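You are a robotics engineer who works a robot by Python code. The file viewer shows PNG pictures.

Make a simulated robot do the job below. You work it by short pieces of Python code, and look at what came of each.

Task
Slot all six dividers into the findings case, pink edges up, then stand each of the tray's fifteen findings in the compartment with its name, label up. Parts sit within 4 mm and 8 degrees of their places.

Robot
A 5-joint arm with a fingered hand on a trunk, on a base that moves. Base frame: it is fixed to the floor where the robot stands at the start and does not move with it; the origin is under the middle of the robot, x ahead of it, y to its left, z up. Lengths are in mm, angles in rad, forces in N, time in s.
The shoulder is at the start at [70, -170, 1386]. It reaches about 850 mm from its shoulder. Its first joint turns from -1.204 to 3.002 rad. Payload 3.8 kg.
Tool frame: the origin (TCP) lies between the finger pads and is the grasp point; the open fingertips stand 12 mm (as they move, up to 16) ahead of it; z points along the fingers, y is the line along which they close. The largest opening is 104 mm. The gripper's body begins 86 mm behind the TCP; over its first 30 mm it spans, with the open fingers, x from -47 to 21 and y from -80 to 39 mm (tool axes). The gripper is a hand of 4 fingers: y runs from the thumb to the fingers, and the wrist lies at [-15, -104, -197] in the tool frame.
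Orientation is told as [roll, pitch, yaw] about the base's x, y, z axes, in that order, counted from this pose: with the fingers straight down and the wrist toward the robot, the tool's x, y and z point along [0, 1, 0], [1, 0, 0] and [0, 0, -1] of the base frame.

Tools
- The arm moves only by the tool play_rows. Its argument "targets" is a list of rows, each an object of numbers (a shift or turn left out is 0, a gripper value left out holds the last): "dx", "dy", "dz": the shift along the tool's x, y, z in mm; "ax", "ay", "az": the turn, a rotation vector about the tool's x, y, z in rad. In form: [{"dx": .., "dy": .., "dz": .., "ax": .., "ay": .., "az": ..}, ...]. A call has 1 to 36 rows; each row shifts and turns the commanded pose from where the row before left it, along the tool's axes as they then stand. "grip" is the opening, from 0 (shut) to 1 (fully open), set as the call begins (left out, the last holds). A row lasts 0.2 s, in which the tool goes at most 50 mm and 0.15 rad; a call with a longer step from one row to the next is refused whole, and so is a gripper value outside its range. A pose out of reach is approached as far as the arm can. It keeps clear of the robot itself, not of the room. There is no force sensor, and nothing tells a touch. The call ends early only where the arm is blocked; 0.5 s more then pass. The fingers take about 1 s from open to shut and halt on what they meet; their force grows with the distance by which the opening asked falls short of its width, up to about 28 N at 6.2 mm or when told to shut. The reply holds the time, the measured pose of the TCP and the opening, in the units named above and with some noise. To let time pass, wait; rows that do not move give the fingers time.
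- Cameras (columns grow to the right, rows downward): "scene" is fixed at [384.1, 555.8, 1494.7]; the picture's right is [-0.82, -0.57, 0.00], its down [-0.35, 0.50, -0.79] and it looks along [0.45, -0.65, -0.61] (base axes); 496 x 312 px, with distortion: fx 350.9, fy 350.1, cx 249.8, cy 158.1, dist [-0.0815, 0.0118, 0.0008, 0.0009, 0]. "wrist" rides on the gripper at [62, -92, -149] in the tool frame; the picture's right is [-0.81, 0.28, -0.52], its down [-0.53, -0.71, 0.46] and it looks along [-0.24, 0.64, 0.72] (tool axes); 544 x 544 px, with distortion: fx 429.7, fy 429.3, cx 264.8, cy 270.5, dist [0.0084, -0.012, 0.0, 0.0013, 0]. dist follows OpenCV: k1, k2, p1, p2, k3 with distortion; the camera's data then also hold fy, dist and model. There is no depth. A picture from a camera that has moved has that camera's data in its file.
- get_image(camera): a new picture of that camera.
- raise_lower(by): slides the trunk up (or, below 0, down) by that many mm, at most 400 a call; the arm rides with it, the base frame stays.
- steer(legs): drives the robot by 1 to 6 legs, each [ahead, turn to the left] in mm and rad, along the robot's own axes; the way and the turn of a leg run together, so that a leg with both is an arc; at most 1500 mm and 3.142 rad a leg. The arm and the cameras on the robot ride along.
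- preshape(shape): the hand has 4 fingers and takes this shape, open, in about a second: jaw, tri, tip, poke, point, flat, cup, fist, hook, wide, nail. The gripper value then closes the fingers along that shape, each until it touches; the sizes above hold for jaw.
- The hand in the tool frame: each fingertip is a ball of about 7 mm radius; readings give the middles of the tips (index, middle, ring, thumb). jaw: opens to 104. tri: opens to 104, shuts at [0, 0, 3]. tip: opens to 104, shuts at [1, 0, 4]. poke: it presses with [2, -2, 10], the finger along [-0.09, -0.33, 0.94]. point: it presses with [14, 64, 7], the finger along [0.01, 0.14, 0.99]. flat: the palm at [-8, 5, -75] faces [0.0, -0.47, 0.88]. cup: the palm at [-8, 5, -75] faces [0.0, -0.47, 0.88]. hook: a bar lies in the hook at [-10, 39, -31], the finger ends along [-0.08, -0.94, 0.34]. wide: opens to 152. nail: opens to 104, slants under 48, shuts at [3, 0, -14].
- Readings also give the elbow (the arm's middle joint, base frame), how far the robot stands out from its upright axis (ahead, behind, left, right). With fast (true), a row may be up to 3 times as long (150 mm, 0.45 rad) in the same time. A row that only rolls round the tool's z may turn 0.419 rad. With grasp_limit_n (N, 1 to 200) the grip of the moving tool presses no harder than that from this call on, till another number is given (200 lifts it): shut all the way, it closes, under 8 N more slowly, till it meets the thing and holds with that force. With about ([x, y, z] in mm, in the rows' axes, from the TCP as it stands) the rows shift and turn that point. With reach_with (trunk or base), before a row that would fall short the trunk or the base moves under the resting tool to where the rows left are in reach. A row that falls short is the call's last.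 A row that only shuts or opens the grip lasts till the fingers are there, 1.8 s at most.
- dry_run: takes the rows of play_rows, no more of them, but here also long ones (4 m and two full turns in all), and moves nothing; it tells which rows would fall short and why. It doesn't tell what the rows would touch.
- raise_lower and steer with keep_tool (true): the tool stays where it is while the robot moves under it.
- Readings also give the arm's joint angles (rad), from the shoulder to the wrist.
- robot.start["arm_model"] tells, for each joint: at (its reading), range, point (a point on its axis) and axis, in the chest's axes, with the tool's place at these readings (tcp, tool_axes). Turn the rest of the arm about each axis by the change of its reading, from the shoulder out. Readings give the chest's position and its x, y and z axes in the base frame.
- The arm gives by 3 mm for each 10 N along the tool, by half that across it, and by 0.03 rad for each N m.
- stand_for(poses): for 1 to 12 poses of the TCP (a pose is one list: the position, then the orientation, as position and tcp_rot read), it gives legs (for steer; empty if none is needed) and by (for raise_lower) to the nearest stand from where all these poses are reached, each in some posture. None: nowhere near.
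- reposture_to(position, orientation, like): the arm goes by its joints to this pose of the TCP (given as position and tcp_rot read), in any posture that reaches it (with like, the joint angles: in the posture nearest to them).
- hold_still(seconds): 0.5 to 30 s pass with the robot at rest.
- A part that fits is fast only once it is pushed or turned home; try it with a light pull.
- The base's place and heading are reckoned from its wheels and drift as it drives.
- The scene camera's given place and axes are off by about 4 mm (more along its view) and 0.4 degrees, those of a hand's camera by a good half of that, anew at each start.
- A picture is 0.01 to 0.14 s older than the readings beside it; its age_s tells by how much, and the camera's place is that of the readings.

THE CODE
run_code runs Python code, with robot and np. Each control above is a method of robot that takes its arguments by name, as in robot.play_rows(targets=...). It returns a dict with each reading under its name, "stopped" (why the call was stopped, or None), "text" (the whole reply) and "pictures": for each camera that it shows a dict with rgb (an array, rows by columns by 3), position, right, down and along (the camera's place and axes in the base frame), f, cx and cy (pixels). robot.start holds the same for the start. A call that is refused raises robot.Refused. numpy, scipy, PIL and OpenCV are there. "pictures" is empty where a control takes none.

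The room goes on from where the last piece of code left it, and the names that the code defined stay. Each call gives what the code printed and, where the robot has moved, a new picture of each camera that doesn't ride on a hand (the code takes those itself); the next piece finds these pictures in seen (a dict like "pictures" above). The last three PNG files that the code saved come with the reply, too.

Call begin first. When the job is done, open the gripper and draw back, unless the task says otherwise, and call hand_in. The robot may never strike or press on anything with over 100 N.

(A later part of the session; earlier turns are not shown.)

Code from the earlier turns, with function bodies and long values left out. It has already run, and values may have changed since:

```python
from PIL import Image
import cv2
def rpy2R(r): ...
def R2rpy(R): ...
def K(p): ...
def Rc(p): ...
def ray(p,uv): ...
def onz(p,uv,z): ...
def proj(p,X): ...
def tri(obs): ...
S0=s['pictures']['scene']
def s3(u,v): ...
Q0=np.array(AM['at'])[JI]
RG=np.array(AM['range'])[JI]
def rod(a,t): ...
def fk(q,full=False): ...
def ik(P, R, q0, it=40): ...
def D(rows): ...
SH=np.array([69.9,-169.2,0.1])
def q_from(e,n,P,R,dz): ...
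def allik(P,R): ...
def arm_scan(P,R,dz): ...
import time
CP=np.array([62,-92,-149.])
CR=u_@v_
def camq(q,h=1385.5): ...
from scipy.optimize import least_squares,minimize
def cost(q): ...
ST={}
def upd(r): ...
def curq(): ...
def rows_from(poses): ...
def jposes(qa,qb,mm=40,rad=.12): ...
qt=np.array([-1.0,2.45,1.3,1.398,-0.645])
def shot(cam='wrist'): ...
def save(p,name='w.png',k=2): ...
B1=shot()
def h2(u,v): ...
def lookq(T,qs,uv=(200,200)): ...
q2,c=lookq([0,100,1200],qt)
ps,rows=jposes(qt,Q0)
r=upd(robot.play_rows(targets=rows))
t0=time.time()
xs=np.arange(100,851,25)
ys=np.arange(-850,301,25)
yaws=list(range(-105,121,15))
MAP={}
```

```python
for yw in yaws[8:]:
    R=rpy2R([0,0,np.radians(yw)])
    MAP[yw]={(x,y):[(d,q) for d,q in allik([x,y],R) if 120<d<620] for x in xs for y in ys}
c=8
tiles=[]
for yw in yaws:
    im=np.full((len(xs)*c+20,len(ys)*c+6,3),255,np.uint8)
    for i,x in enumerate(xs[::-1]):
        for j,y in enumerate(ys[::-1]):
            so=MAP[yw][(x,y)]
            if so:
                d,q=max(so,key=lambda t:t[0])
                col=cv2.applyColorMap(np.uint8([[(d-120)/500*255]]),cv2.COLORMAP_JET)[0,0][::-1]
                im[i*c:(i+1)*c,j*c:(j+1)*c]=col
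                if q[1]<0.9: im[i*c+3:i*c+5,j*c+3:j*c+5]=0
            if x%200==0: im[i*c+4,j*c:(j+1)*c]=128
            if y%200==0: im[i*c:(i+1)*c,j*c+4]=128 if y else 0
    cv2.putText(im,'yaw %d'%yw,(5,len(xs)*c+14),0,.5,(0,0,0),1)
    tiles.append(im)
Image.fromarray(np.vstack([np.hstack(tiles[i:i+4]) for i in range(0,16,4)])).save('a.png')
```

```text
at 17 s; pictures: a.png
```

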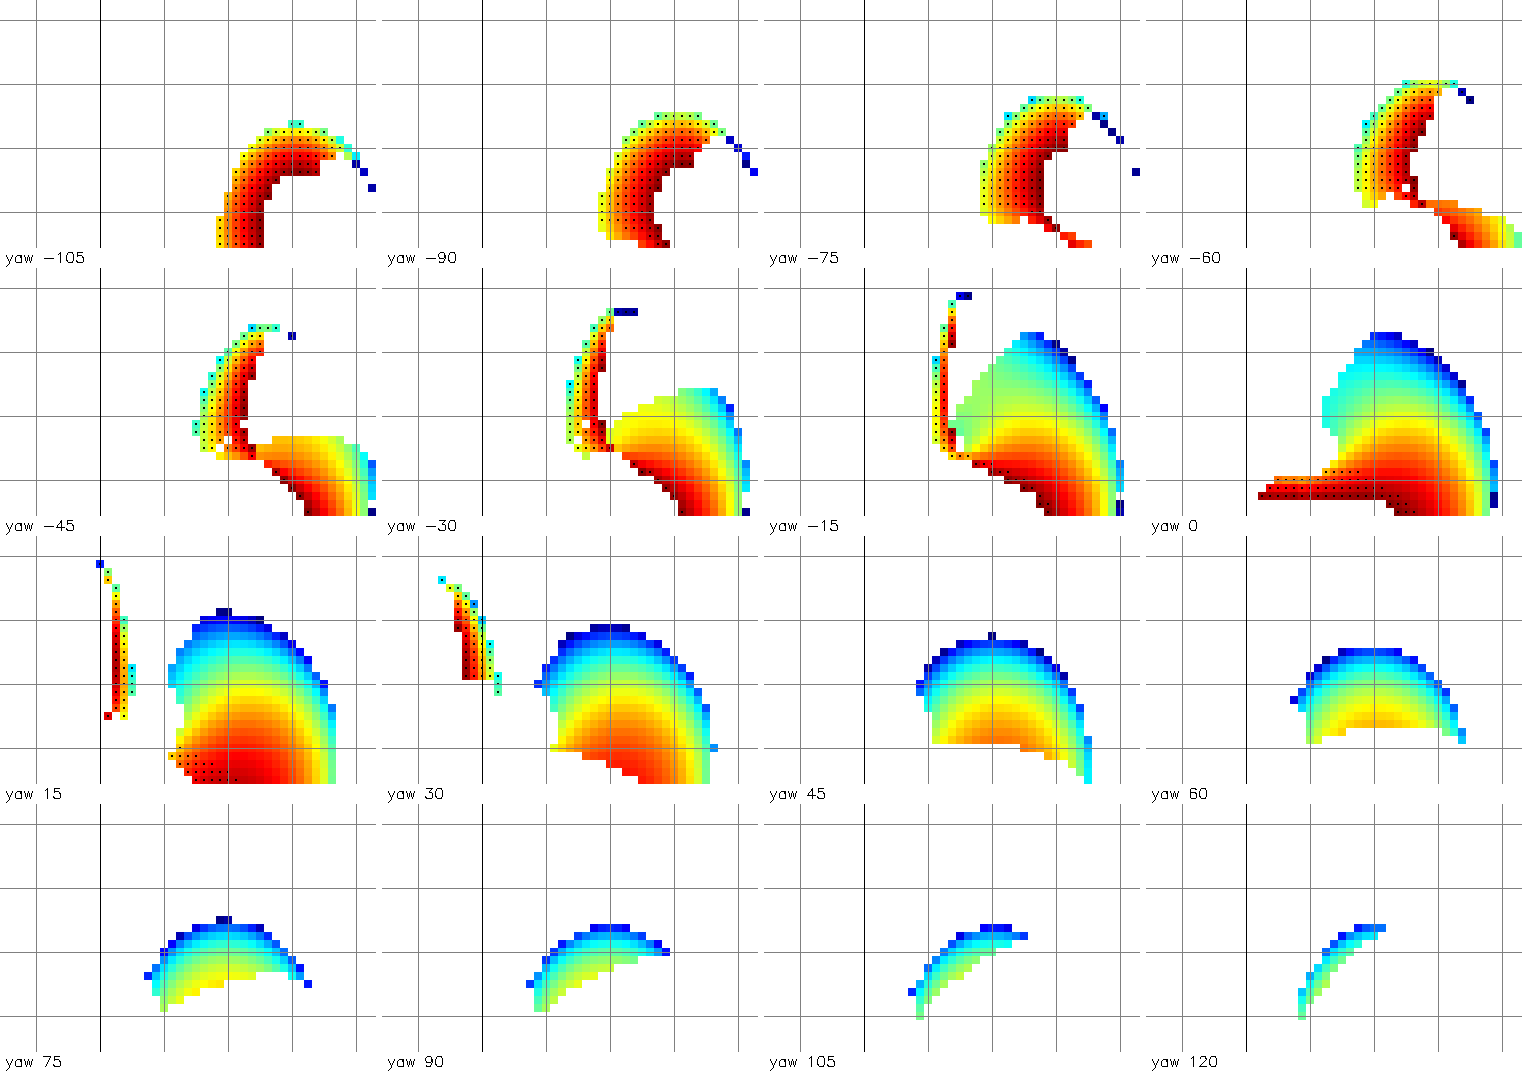

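```python
CMD={'q':Q0.copy()}
def jmove(q,grip=None,mm=40,rad=.12,check=True):
    ps,rows=jposes(CMD['q'],np.array(q),mm,rad)
    for i in range(0,len(rows),36):
        rr=rows[i:i+36]
        if check:
            d=robot.dry_run(targets=rr)
            if 'every row is in reach' not in d['text']: raise RuntimeError(d['text'])
        kw={} if grip is None else {'grip':grip}
        r=upd(robot.play_rows(targets=rr,**kw))
        if r['stopped']: print('STOPPED',r['stopped']);CMD['q']=curq();raise RuntimeError(r['text'])
    CMD['q']=np.array(q);return r
def lookq(T,qs,uv=(200,200),h=1385.5,xmax=520):
    def cost(q):
        p,R=fk(q);c=p+R@CP+[0,0,h]
        v=(np.array(T)-c);v=(R@CR).T@v/np.linalg.norm(v)
        w=np.array([(uv[0]-265)/430,(uv[1]-270)/430,1]);w/=np.linalg.norm(w)
        return np.r_[10*(v-w),max(0,p[0]-xmax)/30,max(0,450-np.hypot(*p[:2]))/30,0.5*(q-qs)]
    o=least_squares(cost,qs,bounds=(RG[:,0]+.08,RG[:,1]-.08));return o.x
qa=lookq([1150,100,1020],Q0,(220,180));print(qa,fk(qa)[0])
jmove(qa);V1=shot();save(V1,'a.png')
qb=lookq([700,50,300],Q0,(220,180),xmax=400);print(qb,fk(qb)[0])
jmove(qb);V2=shot();save(V2,'b.png')
print(ST['position'],curq())
```

```text
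[-0.374  2.005  2.193 -0.123  2.047] [ 497.069 -240.347 -161.263]
[-1.072  2.307  2.045 -0.053  2.028] [ 356.048 -274.807 -395.682]
[355.4, -275.8, 990.8] [-1.072  2.299  2.046 -0.052  2.023]
at 21 s; pictures: scene, a.png, b.png
```

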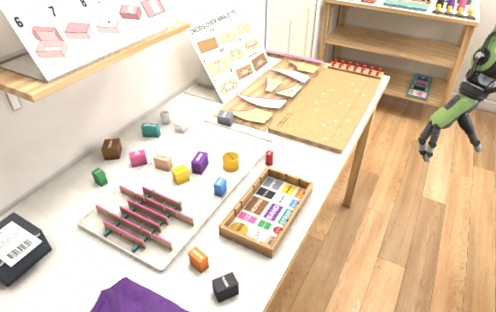

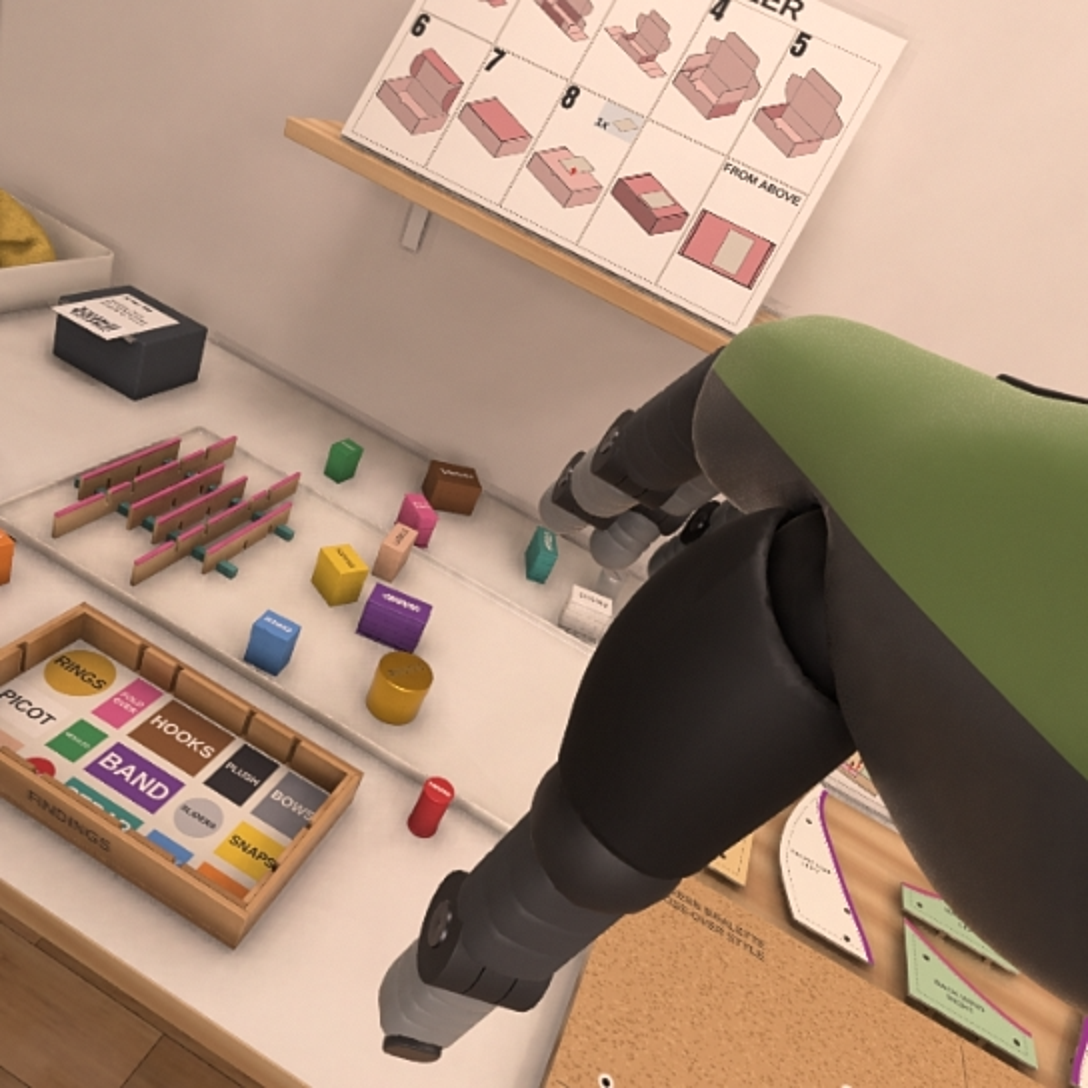

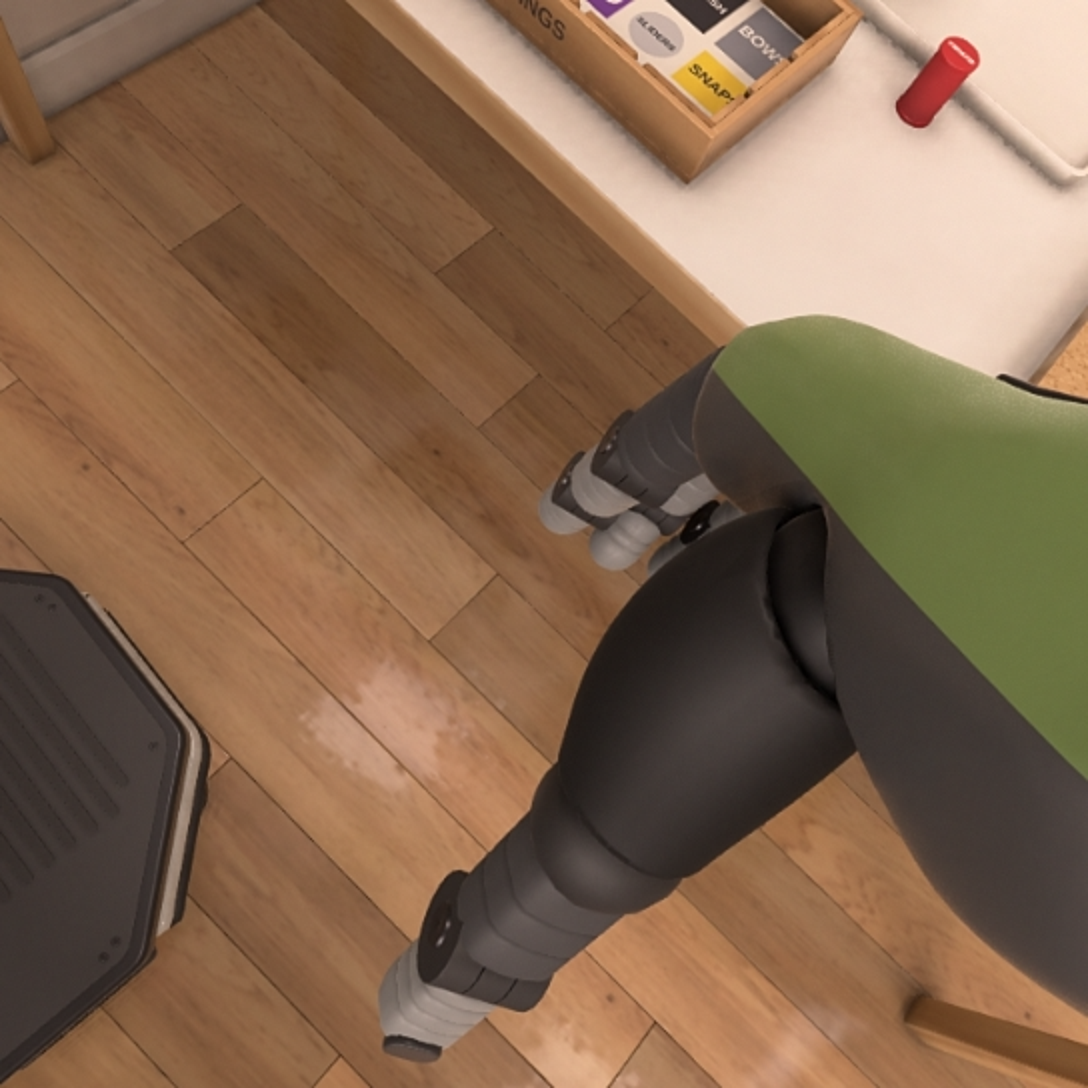

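```python
def T2(n,a,b,pa=None): 
    X,e=tri([(S0,s3(*a)),(pa or V1,h2(*b))]);print(n,X.round(1),e);return X
T2('shelf corner bot',(103,304),(285,135))
T2('shelf corner top',(100,281),(290,118))
T2('poster corner',(143,245),(343,135))
T2('bracket bot',(50,332),(408,250))
T2('case NL top',(660,680),(85,603));T2('case FR top',(805,503),(362,772));T2('case nearR top',(937,548),(248,915));T2('case nearR bot',(933,575),(235,947))
F0={}
for n,a,b in[('green',(296,514),(344,445)),('brown',(334,430),(455,472)),('pink',(413,460),(420,503)),('peach',(488,472),(400,537)),('yellow',(541,508),(345,558)),('purple',(602,470),(402,603)),('blue',(661,546),(277,626)),('gold',(692,470),(405,668)),('red',(808,457),(439,789)),('teal',(450,375),(545,541)),('white',(540,372),(590,601))]:
    F0[n]=T2(n,a,b)
print('legs',onz(V2,h2(35,155),0),onz(V2,h2(915,1010),0))
print(tri([(V1,h2(235,947)),(V2,h2(688,182))]),tri([(V1,h2(439,789)),(V2,h2(960,53))]))
```

```text
shelf corner bot [1087.7  301.  1164.2] [3.4, 3.4]
shelf corner top [1085.3  298.1 1181. ] [3.4, 3.4]
poster corner [1107.5  253.3 1184.4] [2.2, 2.2]
bracket bot [1320.7  267.6 1053.7] [2.0, 2.0]
case NL top [762.6 134.4 851.5] [0.2, 0.2]
case FR top [ 785.6 -118.9  853.1] [0.2, 0.2]
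case nearR top [ 650.4 -133.2  851.4] [1.3, 1.3]
case nearR bot [ 650.  -132.8  817.8] [1.6, 1.6]
green [1162.2  181.8  862.2] [3.9, 3.9]
brown [1245.9   72.6  863. ] [3.1, 3.1]
pink [1139.2   58.   861.8] [1.6, 1.6]
peach [1057.7   31.6  864.6] [2.3, 2.3]
yellow [975.8  42.6 865.1] [1.8, 1.8]
purple [964.7 -32.4 867.1] [2.3, 2.3]
blue [850.6  19.1 863.9] [1.7, 1.7]
gold [893.1 -83.3 866.8] [1.7, 1.7]
red [ 813.5 -171.8  860.3] [3.3, 3.3]
teal [1225.5  -72.3  860.2] [4.8, 4.8]
white [1173.5 -157.6  846.1] [2.4, 2.4]
legs [559.259 772.741   0.   ] [ 735.405 -970.741    0.   ]
(array([ 646.803, -133.071,  820.18 ]), [0.3, 0.3]) (array([ 808.614, -171.657,  860.653]), [0.1, 0.1])
at 21 s; pictures: none, as the robot has not moved
```

```python
jmove(Q0)
r=upd(robot.steer(legs=[[0,0.405],[381,0],[0,0.195]]));print(r['text'])
V3=shot();save(V3,'a.png');print({k:v for k,v in V3.items() if k!='rgb'})
```

```text
t: 27.1
position: [956.3, 84.3, 1027.2]
tcp_rot: [0.001, 0.002, 0.589]
opening: 103.8
shape: jaw
fingertips: [[5.4, 58.2, 3.2], [-10.9, 59.0, 4.3], [-27.8, 58.5, -0.2], [0.2, -58.7, 2.1]]
joint angles: [-0.925, 2.107, 0.0, 1.909, 0.0, -0.339, 2.105]
elbow: [791.6, -110.1, 1467.2]
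trunk travel left (down, up): [-838.0, 102.0]
robot x, y, heading: [347.1, 142.2, 0.59]
stands out: [547.0, 272.0, 309.0, 536.0]
chest position: [348.8, 147.4, 1386.9]
chest axes: [[0.8324, 0.5541, -0.0003], [-0.5541, 0.8324, -0.0002], [0.0001, 0.0004, 1.0]]
{'position': array([ 845.1,   85.5, 1176.7]), 'right': array([ 0.68 , -0.52 ,  0.516]), 'down': array([-0.296, -0.84 , -0.455]), 'along': array([ 0.67 ,  0.157, -0.725]), 'f': 429.7, 'cx': 264.8, 'cy': 270.5, 'fy': 429.3, 'dist': array([ 0.008, -0.012,  0.   ,  0.001,  0.   ]), 'model': 'radial', 'age_s': 0.033}
at 27 s; pictures: scene, a.png
```

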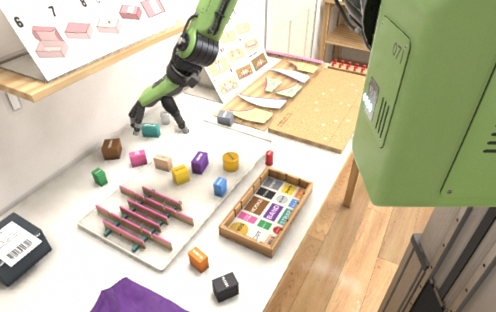

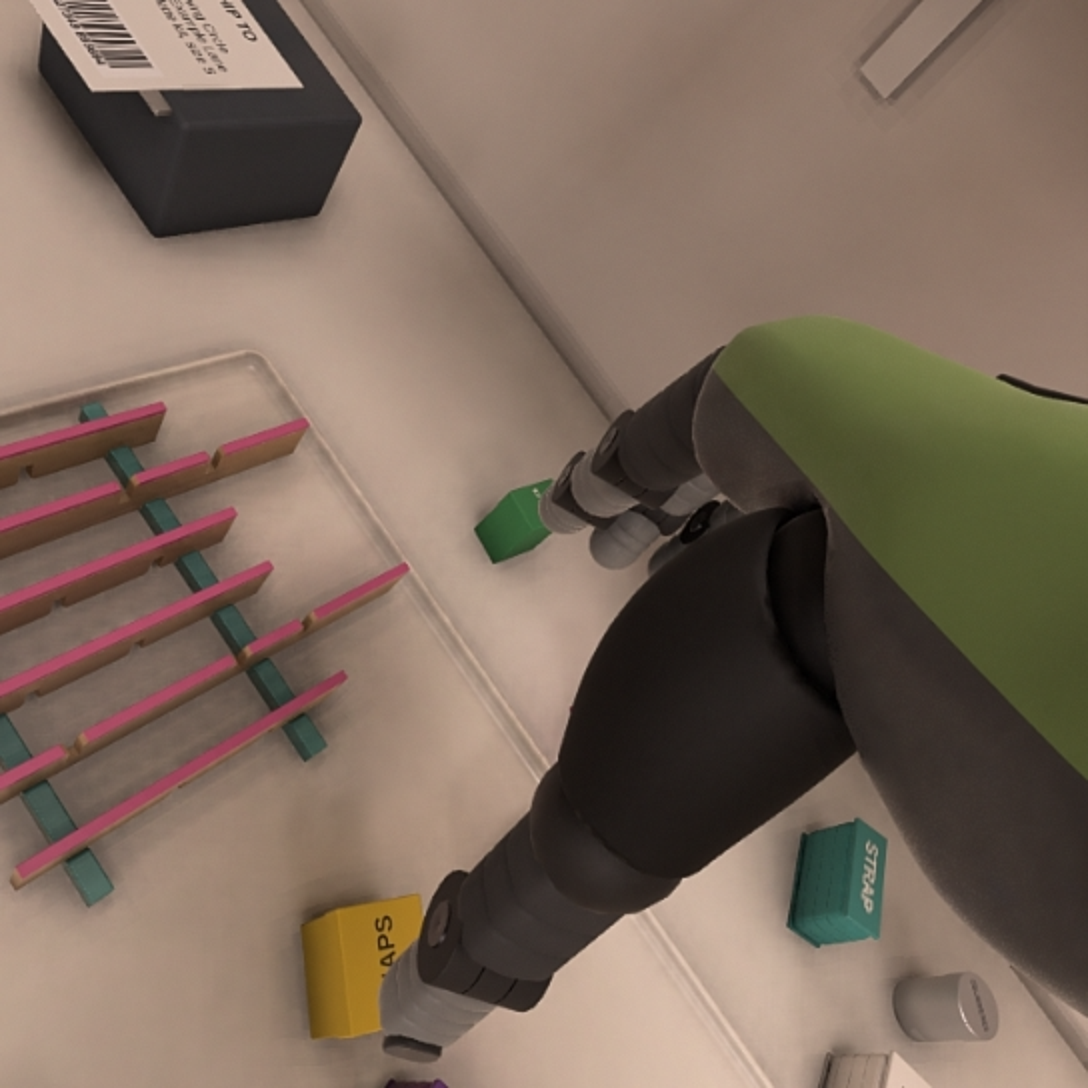

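```python
def chest():
    return np.array(ST['chest position']),np.array(ST['chest axes']).T
def Rz(t): return np.array([[np.cos(t),-np.sin(t),0],[np.sin(t),np.cos(t),0],[0,0,1]])
def base():
    c,R=chest();return np.array([c[0],c[1],np.arctan2(R[1,0],R[0,0])])
def wfk(q,h,b):
    p,R=fk(q);Z=Rz(b[2]);return Z@p+[b[0],b[1],h],Z@R
TY=0.103;TO=np.array([592.,0,0])
def toT(P): return (np.array(P)-TO)@Rz(TY)
def frT(P): return np.array(P)@Rz(TY).T+TO
HANDS=np.array([[0,-40,-100,45],[-10,10,-90,40],[-12,-75,-155,42],[62,-92,-149,32],[-10,45,-50,32],[0,-55,-45,25]],float)
def spheres(q,h,b):
    p,R,ps,ax=fk(q,True)
    el,wr=ps[2],ps[3]
    pts=[(SH+(el-SH)*t,62) for t in(0.3,.65,1)]+[(el+(wr-el)*t,55) for t in(.25,.5,.75,1)]+[(p+R@a[:3],a[3]) for a in HANDS]
    Z=Rz(b[2])
    return np.array([Z@a for a,r in pts])+[b[0],b[1],h],np.array([r for a,r in pts])
BOXES={'shelf':([510,-300,1160],[800,255,1650]),'brk1':([640,170,1050],[800,215,1170]),'brk2':([640,-270,1050],[800,-200,1170]),'wall':([745,-2000,0],[900,2000,2500]),
 'table':([0,-1100,780],[800,800,822]),'poster':([440,-800,800],[800,-370,1150]),'parcel':([480,320,800],[700,520,900])}
def boxd(P,bx):
    lo,hi=np.array(bx[0]),np.array(bx[1]);d=np.maximum(lo-P,P-hi)
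    return np.linalg.norm(np.maximum(d,0),axis=1)+np.minimum(d.max(1),0)
def clear(q,h,b):
    P,r=spheres(q,h,b);Pt=toT(P)
    return {k:float((boxd(Pt,bx)-r).min()) for k,bx in BOXES.items()}
print(toT([[1087.7,301,1164],[1320,267,1053],onz(S0,s3(570,72),1181),onz(S0,s3(668,305),822),onz(S0,s3(803,175),822),onz(S0,s3(590,245),820),onz(V3,h2(620,420),820),onz(V3,h2(300,0),820),onz(V3,h2(160,237),820),onz(V3,h2(318,215),820)]))
print(toT([onz(V3,h2(*uv),820) for uv in[(495,562)]]),toT(F0['green']))
def look(T,dist,vdir=(0,0,-1),uv=(200,240),wv=1.,q0=None,h0=None,b=None,wh=1/300,zmin=930):
    b=base() if b is None else b;q0=CMD['q'] if q0 is None else q0;h0=chest()[0][2] if h0 is None else h0
    T=np.array(T,float);vd=np.array(vdir,float);vd/=np.linalg.norm(vd)
    w=np.array([(uv[0]-265)/430,(uv[1]-270)/430,1]);w/=np.linalg.norm(w)
    def cost(x):
        p,R=wfk(x[:5],x[5]*300,b);c=p+R@CP
        v=T-c;d=np.linalg.norm(v);v/=d
        cl=min(clear(x[:5],x[5]*300,b).values())
        return np.r_[15*((R@CR).T@v-w),(d-dist)/20,wv*5*(v-vd),max(0,zmin-p[2])/5,max(0,40-cl)/5,0.4*(x[:5]-q0),(x[5]*300-h0)*wh]
    o=least_squares(cost,np.r_[q0,h0/300],bounds=(np.r_[RG[:,0]+.08,1000/300],np.r_[RG[:,1]-.08,1480/300]))
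    return o.x[:5],o.x[5]*300,o.cost
for vd in[(0,0,-1),(.5,0,-1),(0,.5,-1),(0,-.4,-1),(-.3,0,-1)]:
    q,h,c=look([707,0,830],300,vd);print(q,h,c,wfk(q,h,base())[0],fk(q)[0])
```

```text
[[ 524.021  248.438 1164.   ]
 [ 751.594  190.733 1053.   ]
 [ 515.855 -268.73  1181.   ]
 [ 538.776 -456.964  822.   ]
 [ 582.922 -947.52   822.   ]
 [ 740.369 -560.989  820.   ]
 [ 731.958  141.169  820.   ]
 [ 727.918  524.107  820.   ]
 [ 509.722  342.767  820.   ]
 [ 614.104  341.401  820.   ]]
[[566.026 102.361 820.   ]] [585.91  122.246 862.18 ]
[-0.707  0.25   2.202 -1.392  2.922] 1479.999999999993 0.6468819415821916 [673.475  56.781 945.182] [ 220.057 -255.344 -534.818]
[-1.072  0.784  2.131 -0.756  1.248] 1469.9705348160417 0.26502636388216966 [634.05  -49.003 930.068] [ 128.621 -321.556 -539.902]
[-1.072  0.867  2.256 -0.657 -1.247] 1446.3488656951854 2.7280986764918724 [711.628 -22.281 964.949] [ 208.006 -342.299 -481.4  ]
[-0.582  0.3    2.257 -1.791  1.878] 1456.3735459407483 0.487461358803896 [651.352  47.919 941.21 ] [ 196.73  -250.463 -515.164]
[-0.379  0.188  2.052 -1.847  2.922] 1479.9999999999998 1.4961221024885205 [707.966  75.352 938.036] [ 259.058 -258.997 -541.964]
at 27 s; pictures: none, as the robot has not moved
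```

```python
BOXES['wall']=([728,-2000,0],[900,2000,2500]);BOXES['poster']=([520,-1000,800],[800,-440,1200]);BOXES['shelf']=([512,-280,1160],[800,255,1650])
def H(): return ST['chest position'][2]
def trunk(by):
    while abs(by)>1e-6:
        st=float(np.clip(by,-400,400));r=upd(robot.raise_lower(by=st));by-=st
        if r['stopped']: raise RuntimeError(r['text'])
def pathok(qa,qb,h,b,zmin):
    cl=1e9;z=1e9
    for t in np.linspace(0,1,15):
        q=qa+(qb-qa)*t;cl=min(cl,min(clear(q,h,b).values()));z=min(z,wfk(q,h,b)[0][2])
    return cl,z
def goq(q,h,zmin=905,cmin=20):
    b=base();h0=H();hm=max(h,h0)
    while True:
        cl,z=pathok(CMD['q'],q,hm,b,zmin)
        if z>=zmin:break
        hm+=zmin-z+2
        if hm>1484: raise RuntimeError('too low %.0f'%z)
    if cl<cmin: raise RuntimeError('clearance %.0f'%cl)
    if hm-h0>1:trunk(hm-h0)
    jmove(q)
    if abs(h-H())>1:trunk(h-H())
def mshot(n=3):
    ps=[shot() for i in range(n)];p=dict(ps[-1])
    p['position']=np.mean([a['position'] for a in ps],0)
    u,_,v=np.linalg.svd(np.mean([Rc(a) for a in ps],0));p['right'],p['down'],p['along']=(u@v).T
    p['rgb']=np.mean([a['rgb'] for a in ps],0).round().astype(np.uint8)
    p['q']=curq();p['base']=base();p['h']=H()
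    return p
ps=[shot() for i in range(5)]
for a in ps:print(a['position'],a['along'],a['right'],np.abs(a['rgb'].astype(int)-ps[0]['rgb']).mean())
print(robot.get_image(camera='wrist').keys())
PL=[]
for vd in[(0,0,-1),(.6,0,-1),(0,.8,-1),(.5,.5,-1)]:
    q,h,c=look([945,200,840],260,vd,uv=(190,200));PL.append((q,h));print(q,h,c,wfk(q,h,base())[0],fk(q)[0])
```

```text
[ 845.1   85.5 1176.7] [ 0.67   0.157 -0.725] [ 0.68  -0.52   0.516] 0.0
[ 845.1   85.5 1176.7] [ 0.67   0.157 -0.725] [ 0.68  -0.52   0.516] 6.533653672866206
[ 845.1   85.5 1176.7] [ 0.67   0.157 -0.725] [ 0.68  -0.52   0.516] 8.113405150663207
[ 845.1   85.5 1176.7] [ 0.67   0.157 -0.725] [ 0.68  -0.52   0.516] 2.2961563761534025
[ 845.1   85.5 1176.7] [ 0.67   0.157 -0.725] [ 0.68  -0.52   0.516] 3.2089742376730106
dict_keys(['stopped', 'text', 'taken', 'pictures'])
[-1.072  2.486  1.491  0.4    1.914] 1272.3900085130394 2.7889822178762134 [977.246 117.31  928.739] [ 506.467 -373.284 -343.651]
[-1.072  2.486  1.991 -0.536  1.744] 1299.8478640238707 1.7375460404417526 [943.002 121.535 929.361] [ 480.302 -350.792 -370.486]
[-0.708  2.391  1.713  0.389  0.715] 1152.3715001137475 0.5952104236584991 [1005.767  161.223  929.919] [ 554.542 -352.534 -222.452]
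[-1.006  2.486  1.914 -0.326  1.39 ] 1276.586969175212 0.140999153249918 [968.52  130.483 929.809] [ 506.502 -357.483 -346.778]
at 27 s; pictures: none, as the robot has not moved
```

```python
def mshot():
    p=dict(shot());p['q']=curq();p['base']=base();p['h']=H();p['st']=dict(ST);return p
RV=[]
for vd,d in[((.6,0,-1),290),((.4,.5,-1),280),((0,.9,-1),280),((0,0,-1),300)]:
    q,h,c=look([945,200,840],d,vd,uv=(190,190),zmin=955)
    goq(q,h,zmin=940);RV.append(mshot());print(q,h,ST['position'],wfk(q,H(),base())[0],curq()-q,H())
save(RV[0],'a.png');save(RV[2],'b.png');save(RV[3],'c.png')
```

```text
[-1.072  2.484  2.048 -0.617  1.562] 1321.947596887979 [937.3, 116.5, 953.4] [937.168 118.033 953.294] [-0.001 -0.002 -0.001 -0.003 -0.003] 1320.5
[-0.971  2.486  1.929 -0.296  1.081] 1286.624212213186 [976.0, 136.4, 954.8] [974.932 136.384 957.452] [-0.01   0.006 -0.004 -0.002  0.006] 1289.2
[-0.643  2.24   1.8    0.336  0.269] 1173.3090787398278 [1001.2, 160.5, 955.9] [999.967 161.684 955.354] [-0.005  0.004 -0.002 -0.001  0.   ] 1173.7
[-1.033  2.486  1.91   0.14  -1.827] 1322.0523494344766 [876.5, 200.6, 969.7] [875.065 201.569 973.531] [-0.005 -0.002 -0.004  0.    -0.004] 1323.4
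at 44 s; pictures: scene, a.png, b.png, c.png
```

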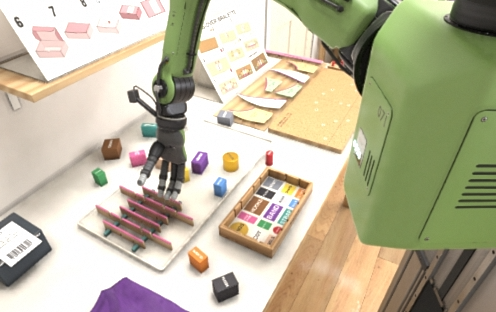

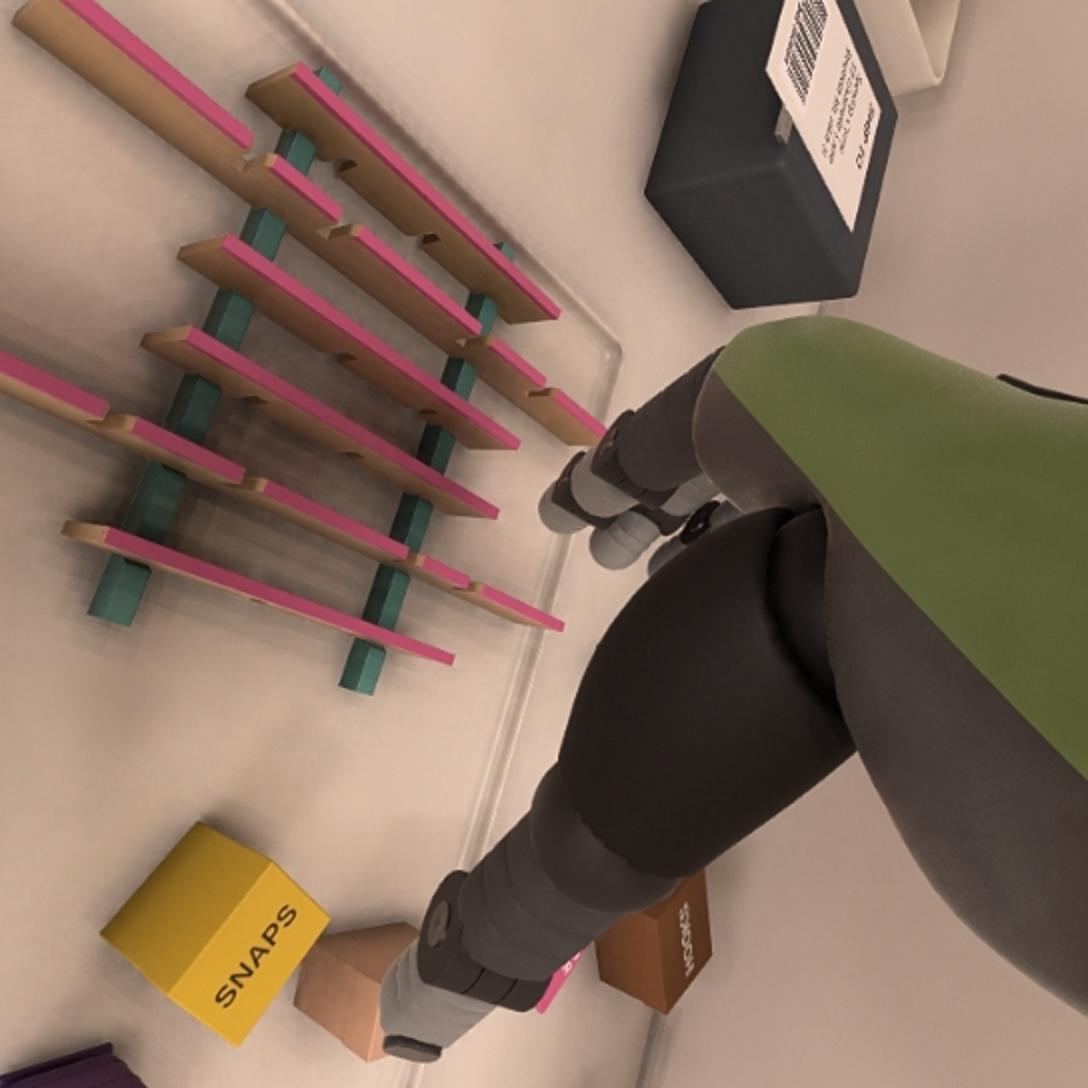

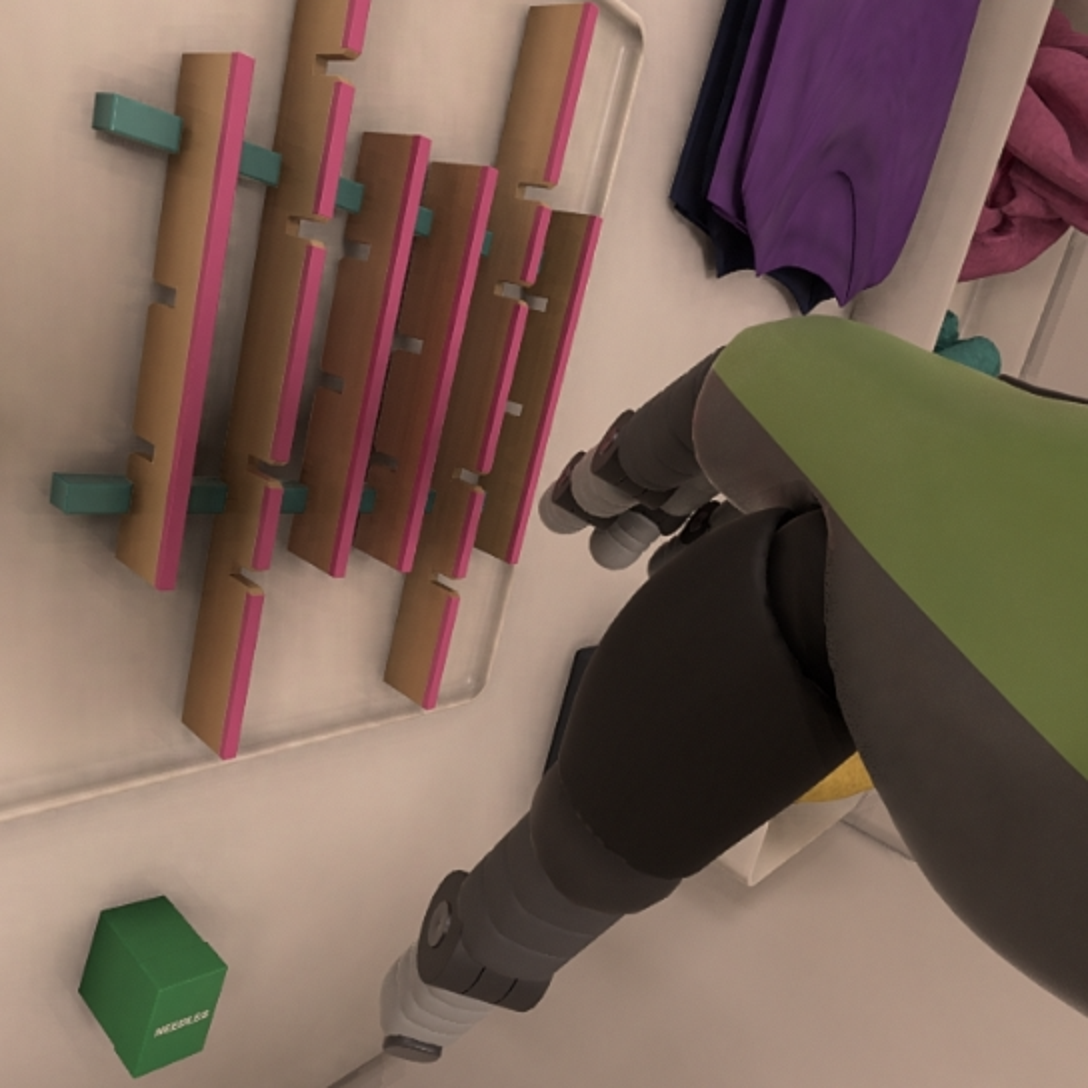

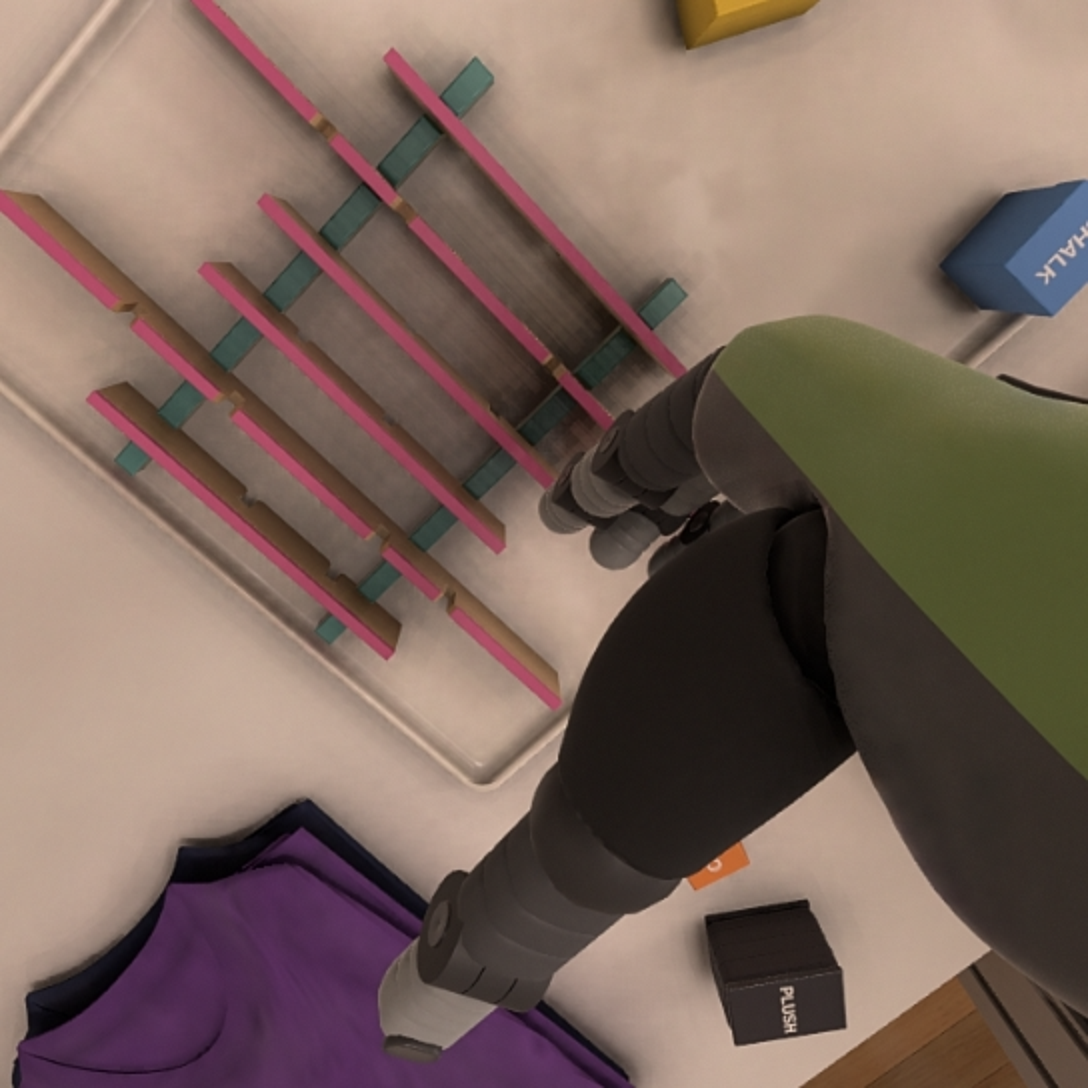

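```python
def TT(n,*o):
    X,e=tri([(p,h2(*uv)) for p,uv in o]);print(n,toT(X).round(1),e);return X
A,B,C=RV[0],RV[2],RV[3]
TT('D1 near',(A,(107,537)),(B,(243,55)));TT('D1 far',(A,(453,659)),(B,(166,589)),(C,(390,53)))
TT('D2 far',(A,(564,626)),(B,(228,758)))
TT('D3 near',(A,(189,334)),(B,(422,138)));TT('D3 far',(A,(498,513)),(B,(339,576)),(C,(262,199)))
TT('D4 near',(A,(228,241)),(B,(490,168)),(C,(501,549)));TT('D4 far',(A,(520,443)),(B,(404,572)),(C,(202,267)))
TT('D5 near',(B,(590,4)),(C,(559,705)))
TT('D6 near',(A,(298,67)),(B,(596,217)),(C,(390,654)));TT('D6 far',(A,(558,313)),(B,(511,564)),(C,(91,396)))
TT('D1 near bot',(A,(64,528)),(B,(182,55)))
TT('D6 near bot',(A,(246,92)),(C,(401,625)))
TT('rack',(A,(90,612)),(B,(95,127)))
def ortho(p,z,x0,x1,y0,y1,k=5,fr=None):
    # picture: up = +X(table), left = +Y
    fr=fr or frT
    X,Y=np.meshgrid(x1-(np.arange(int((x1-x0)*k))+.5)/k,y1-(np.arange(int((y1-y0)*k))+.5)/k,indexing='ij')
    P=fr(np.c_[X.ravel(),Y.ravel(),np.full(X.size,z)])
    uv=projf(p,P).reshape(*X.shape,2).astype(np.float32)
    return cv2.remap(p['rgb'],uv[...,0],uv[...,1],cv2.INTER_CUBIC)
def projf(p,P):
    Y=(np.atleast_2d(P)-p['position'])@Rc(p);x=Y[:,0]/Y[:,2];y=Y[:,1]/Y[:,2];r2=x*x+y*y;k1,k2,p1,p2,k3=p['dist']
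    g=1+k1*r2+k2*r2*r2
    return np.c_[p['f']*(x*g+2*p1*x*y+p2*(r2+2*x*x))+p['cx'],p['fy']*(y*g+p1*(r2+2*y*y)+2*p2*x*y)+p['cy']]
Image.fromarray(np.hstack([ortho(p,852,230,510,70,270,2.5) for p in(A,B,C)])).save('a.png')
```

```text
D1 near [303.5  93.7 856.6] [0.5, 0.5]
D1 far [430.6  91.4 857.9] [1.7, 0.3, 1.4]
D2 far [489.4 119.8 855.5] [0.8, 0.8]
D3 near [304.5 149.2 856. ] [0.6, 0.6]
D3 far [431.6 146.6 857.8] [1.4, 0.2, 1.2]
D4 near [304.7 175.5 857.5] [1.1, 0.5, 0.7]
D4 far [432.6 174.4 857.2] [1.8, 0.6, 1.3]
D5 near [249.  202.8 857.3] [0.2, 0.2]
D6 near [305.6 230.6 857.3] [1.3, 0.4, 0.9]
D6 far [433.5 229.5 856.6] [1.4, 0.5, 1.1]
D1 near bot [303.7  93.8 829.7] [1.0, 1.0]
D6 near bot [305.1 229.2 833.6] [1.1, 1.1]
rack [323.5  76.7 821.6] [1.6, 1.6]
at 44 s; pictures: a.png
```

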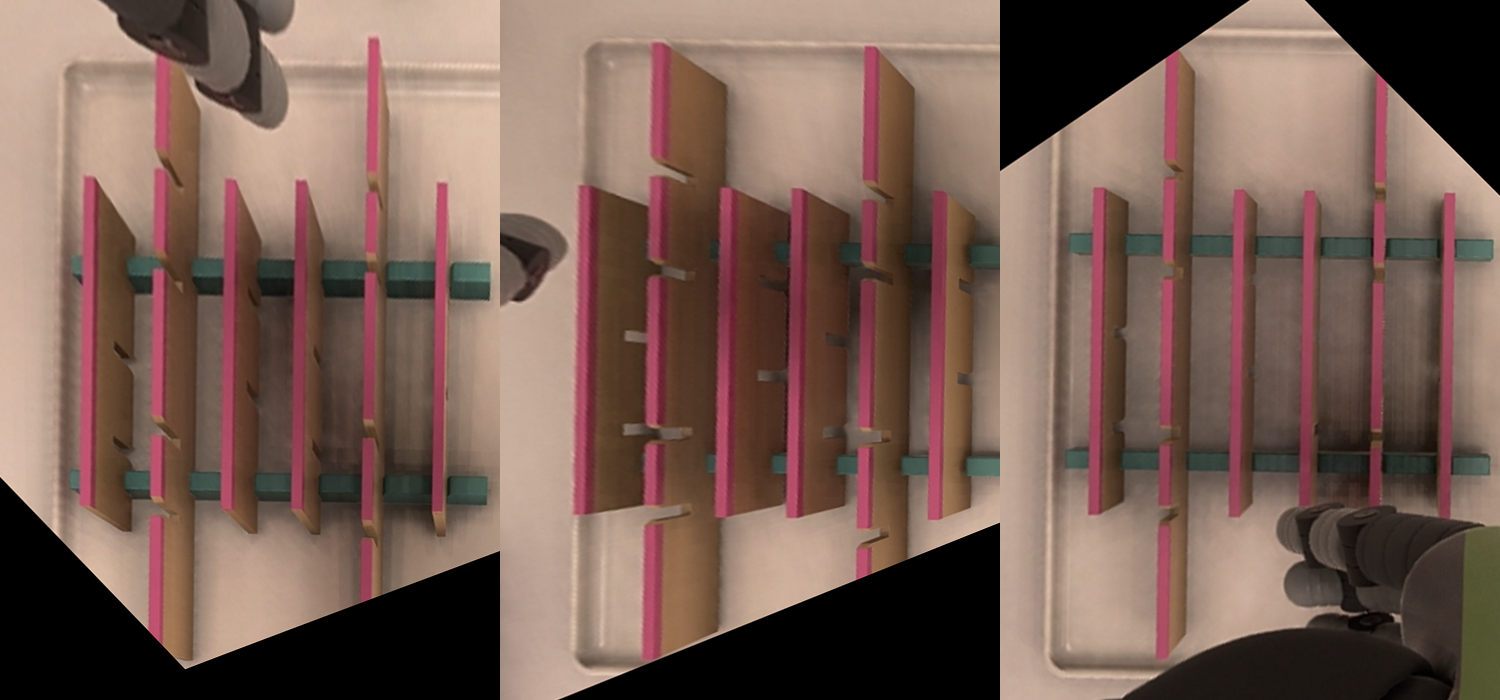

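```python
goq(Q0,1386,zmin=940)
r=upd(robot.steer(legs=[[-250,0]]));print(base(),ST['robot x, y, heading'])
for i in range(6):
    r=upd(robot.hold_still(seconds=1.0));print(r['position'],r['tcp_rot'],r['chest position'],r['joint angles'],r['robot x, y, heading'],r['trunk travel left (down, up)'])
CV=[]
for T,vd,d in[((707,0,830),(0,0,-1),300),((707,0,830),(.6,0,-1),290),((707,30,830),(.3,.7,-1),280),((707,-30,830),(.3,-.5,-1),280)]:
    q,h,c=look(T,d,vd,uv=(190,190),zmin=955)
    goq(q,h,zmin=940);CV.append(mshot());print(q,h,c,ST['position'],wfk(q,H(),base())[0],curq()-q,H())
save(CV[0],'a.png');save(CV[1],'b.png');save(CV[2],'c.png')
```

```text
[144.3    9.1    0.59] [139.6, 9.6, 0.59]
[749.5, -54.7, 1026.8] [0.0, 0.001, 0.589] [142.1, 7.4, 1384.5] [-0.923, 2.108, 0.0, 1.909, 0.0, -0.339, 2.108] [139.6, 9.6, 0.59] [-837.0, 103.0]
[749.3, -54.8, 1027.0] [0.0, 0.001, 0.589] [141.9, 7.2, 1384.5] [-0.923, 2.108, 0.0, 1.909, 0.0, -0.339, 2.108] [139.6, 9.6, 0.59] [-837.0, 103.0]
[749.3, -54.8, 1027.0] [0.0, 0.001, 0.589] [141.9, 7.2, 1384.5] [-0.923, 2.108, 0.0, 1.909, 0.0, -0.339, 2.108] [139.6, 9.6, 0.59] [-837.0, 103.0]
[749.3, -54.8, 1026.9] [0.0, 0.001, 0.589] [141.9, 7.2, 1384.5] [-0.923, 2.108, 0.0, 1.909, 0.0, -0.339, 2.108] [139.6, 9.6, 0.59] [-837.0, 103.0]
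[749.3, -54.8, 1026.9] [0.0, 0.001, 0.589] [141.9, 7.2, 1384.5] [-0.923, 2.108, 0.0, 1.909, 0.0, -0.339, 2.108] [139.6, 9.6, 0.59] [-837.0, 103.0]
[749.3, -54.8, 1026.9] [0.0, 0.001, 0.589] [141.9, 7.2, 1384.5] [-0.923, 2.108, 0.0, 1.909, 0.0, -0.339, 2.108] [139.6, 9.6, 0.59] [-837.0, 103.0]
[-1.072  2.486  1.728  0.098  0.615] 1334.8001536397253 1.8891827957983007 [770.1, -19.3, 967.9] [769.875 -18.317 967.209] [-0.    -0.004 -0.005  0.01  -0.002] 1334.8
[-1.072  2.486  2.256 -0.895  0.753] 1308.1298166448607 1.5006299534514882 [708.9, -29.9, 969.6] [707.562 -29.389 969.716] [-0.    -0.006 -0.005  0.007 -0.004] 1308.8
[-0.813  2.2    2.115 -0.313  0.238] 1257.0871356317411 0.08441405414121883 [741.1, -5.4, 954.9] [739.956  -4.853 955.028] [ 0.001 -0.003 -0.005  0.004 -0.002] 1257.2
[-1.072  2.486  2.315 -0.647 -1.064] 1301.4843611782458 4.54851629586672 [650.7, 34.4, 952.9] [648.062  34.587 955.349] [-0.005 -0.002 -0.011  0.008 -0.002] 1302.7
at 77 s; pictures: scene, a.png, b.png, c.png
```

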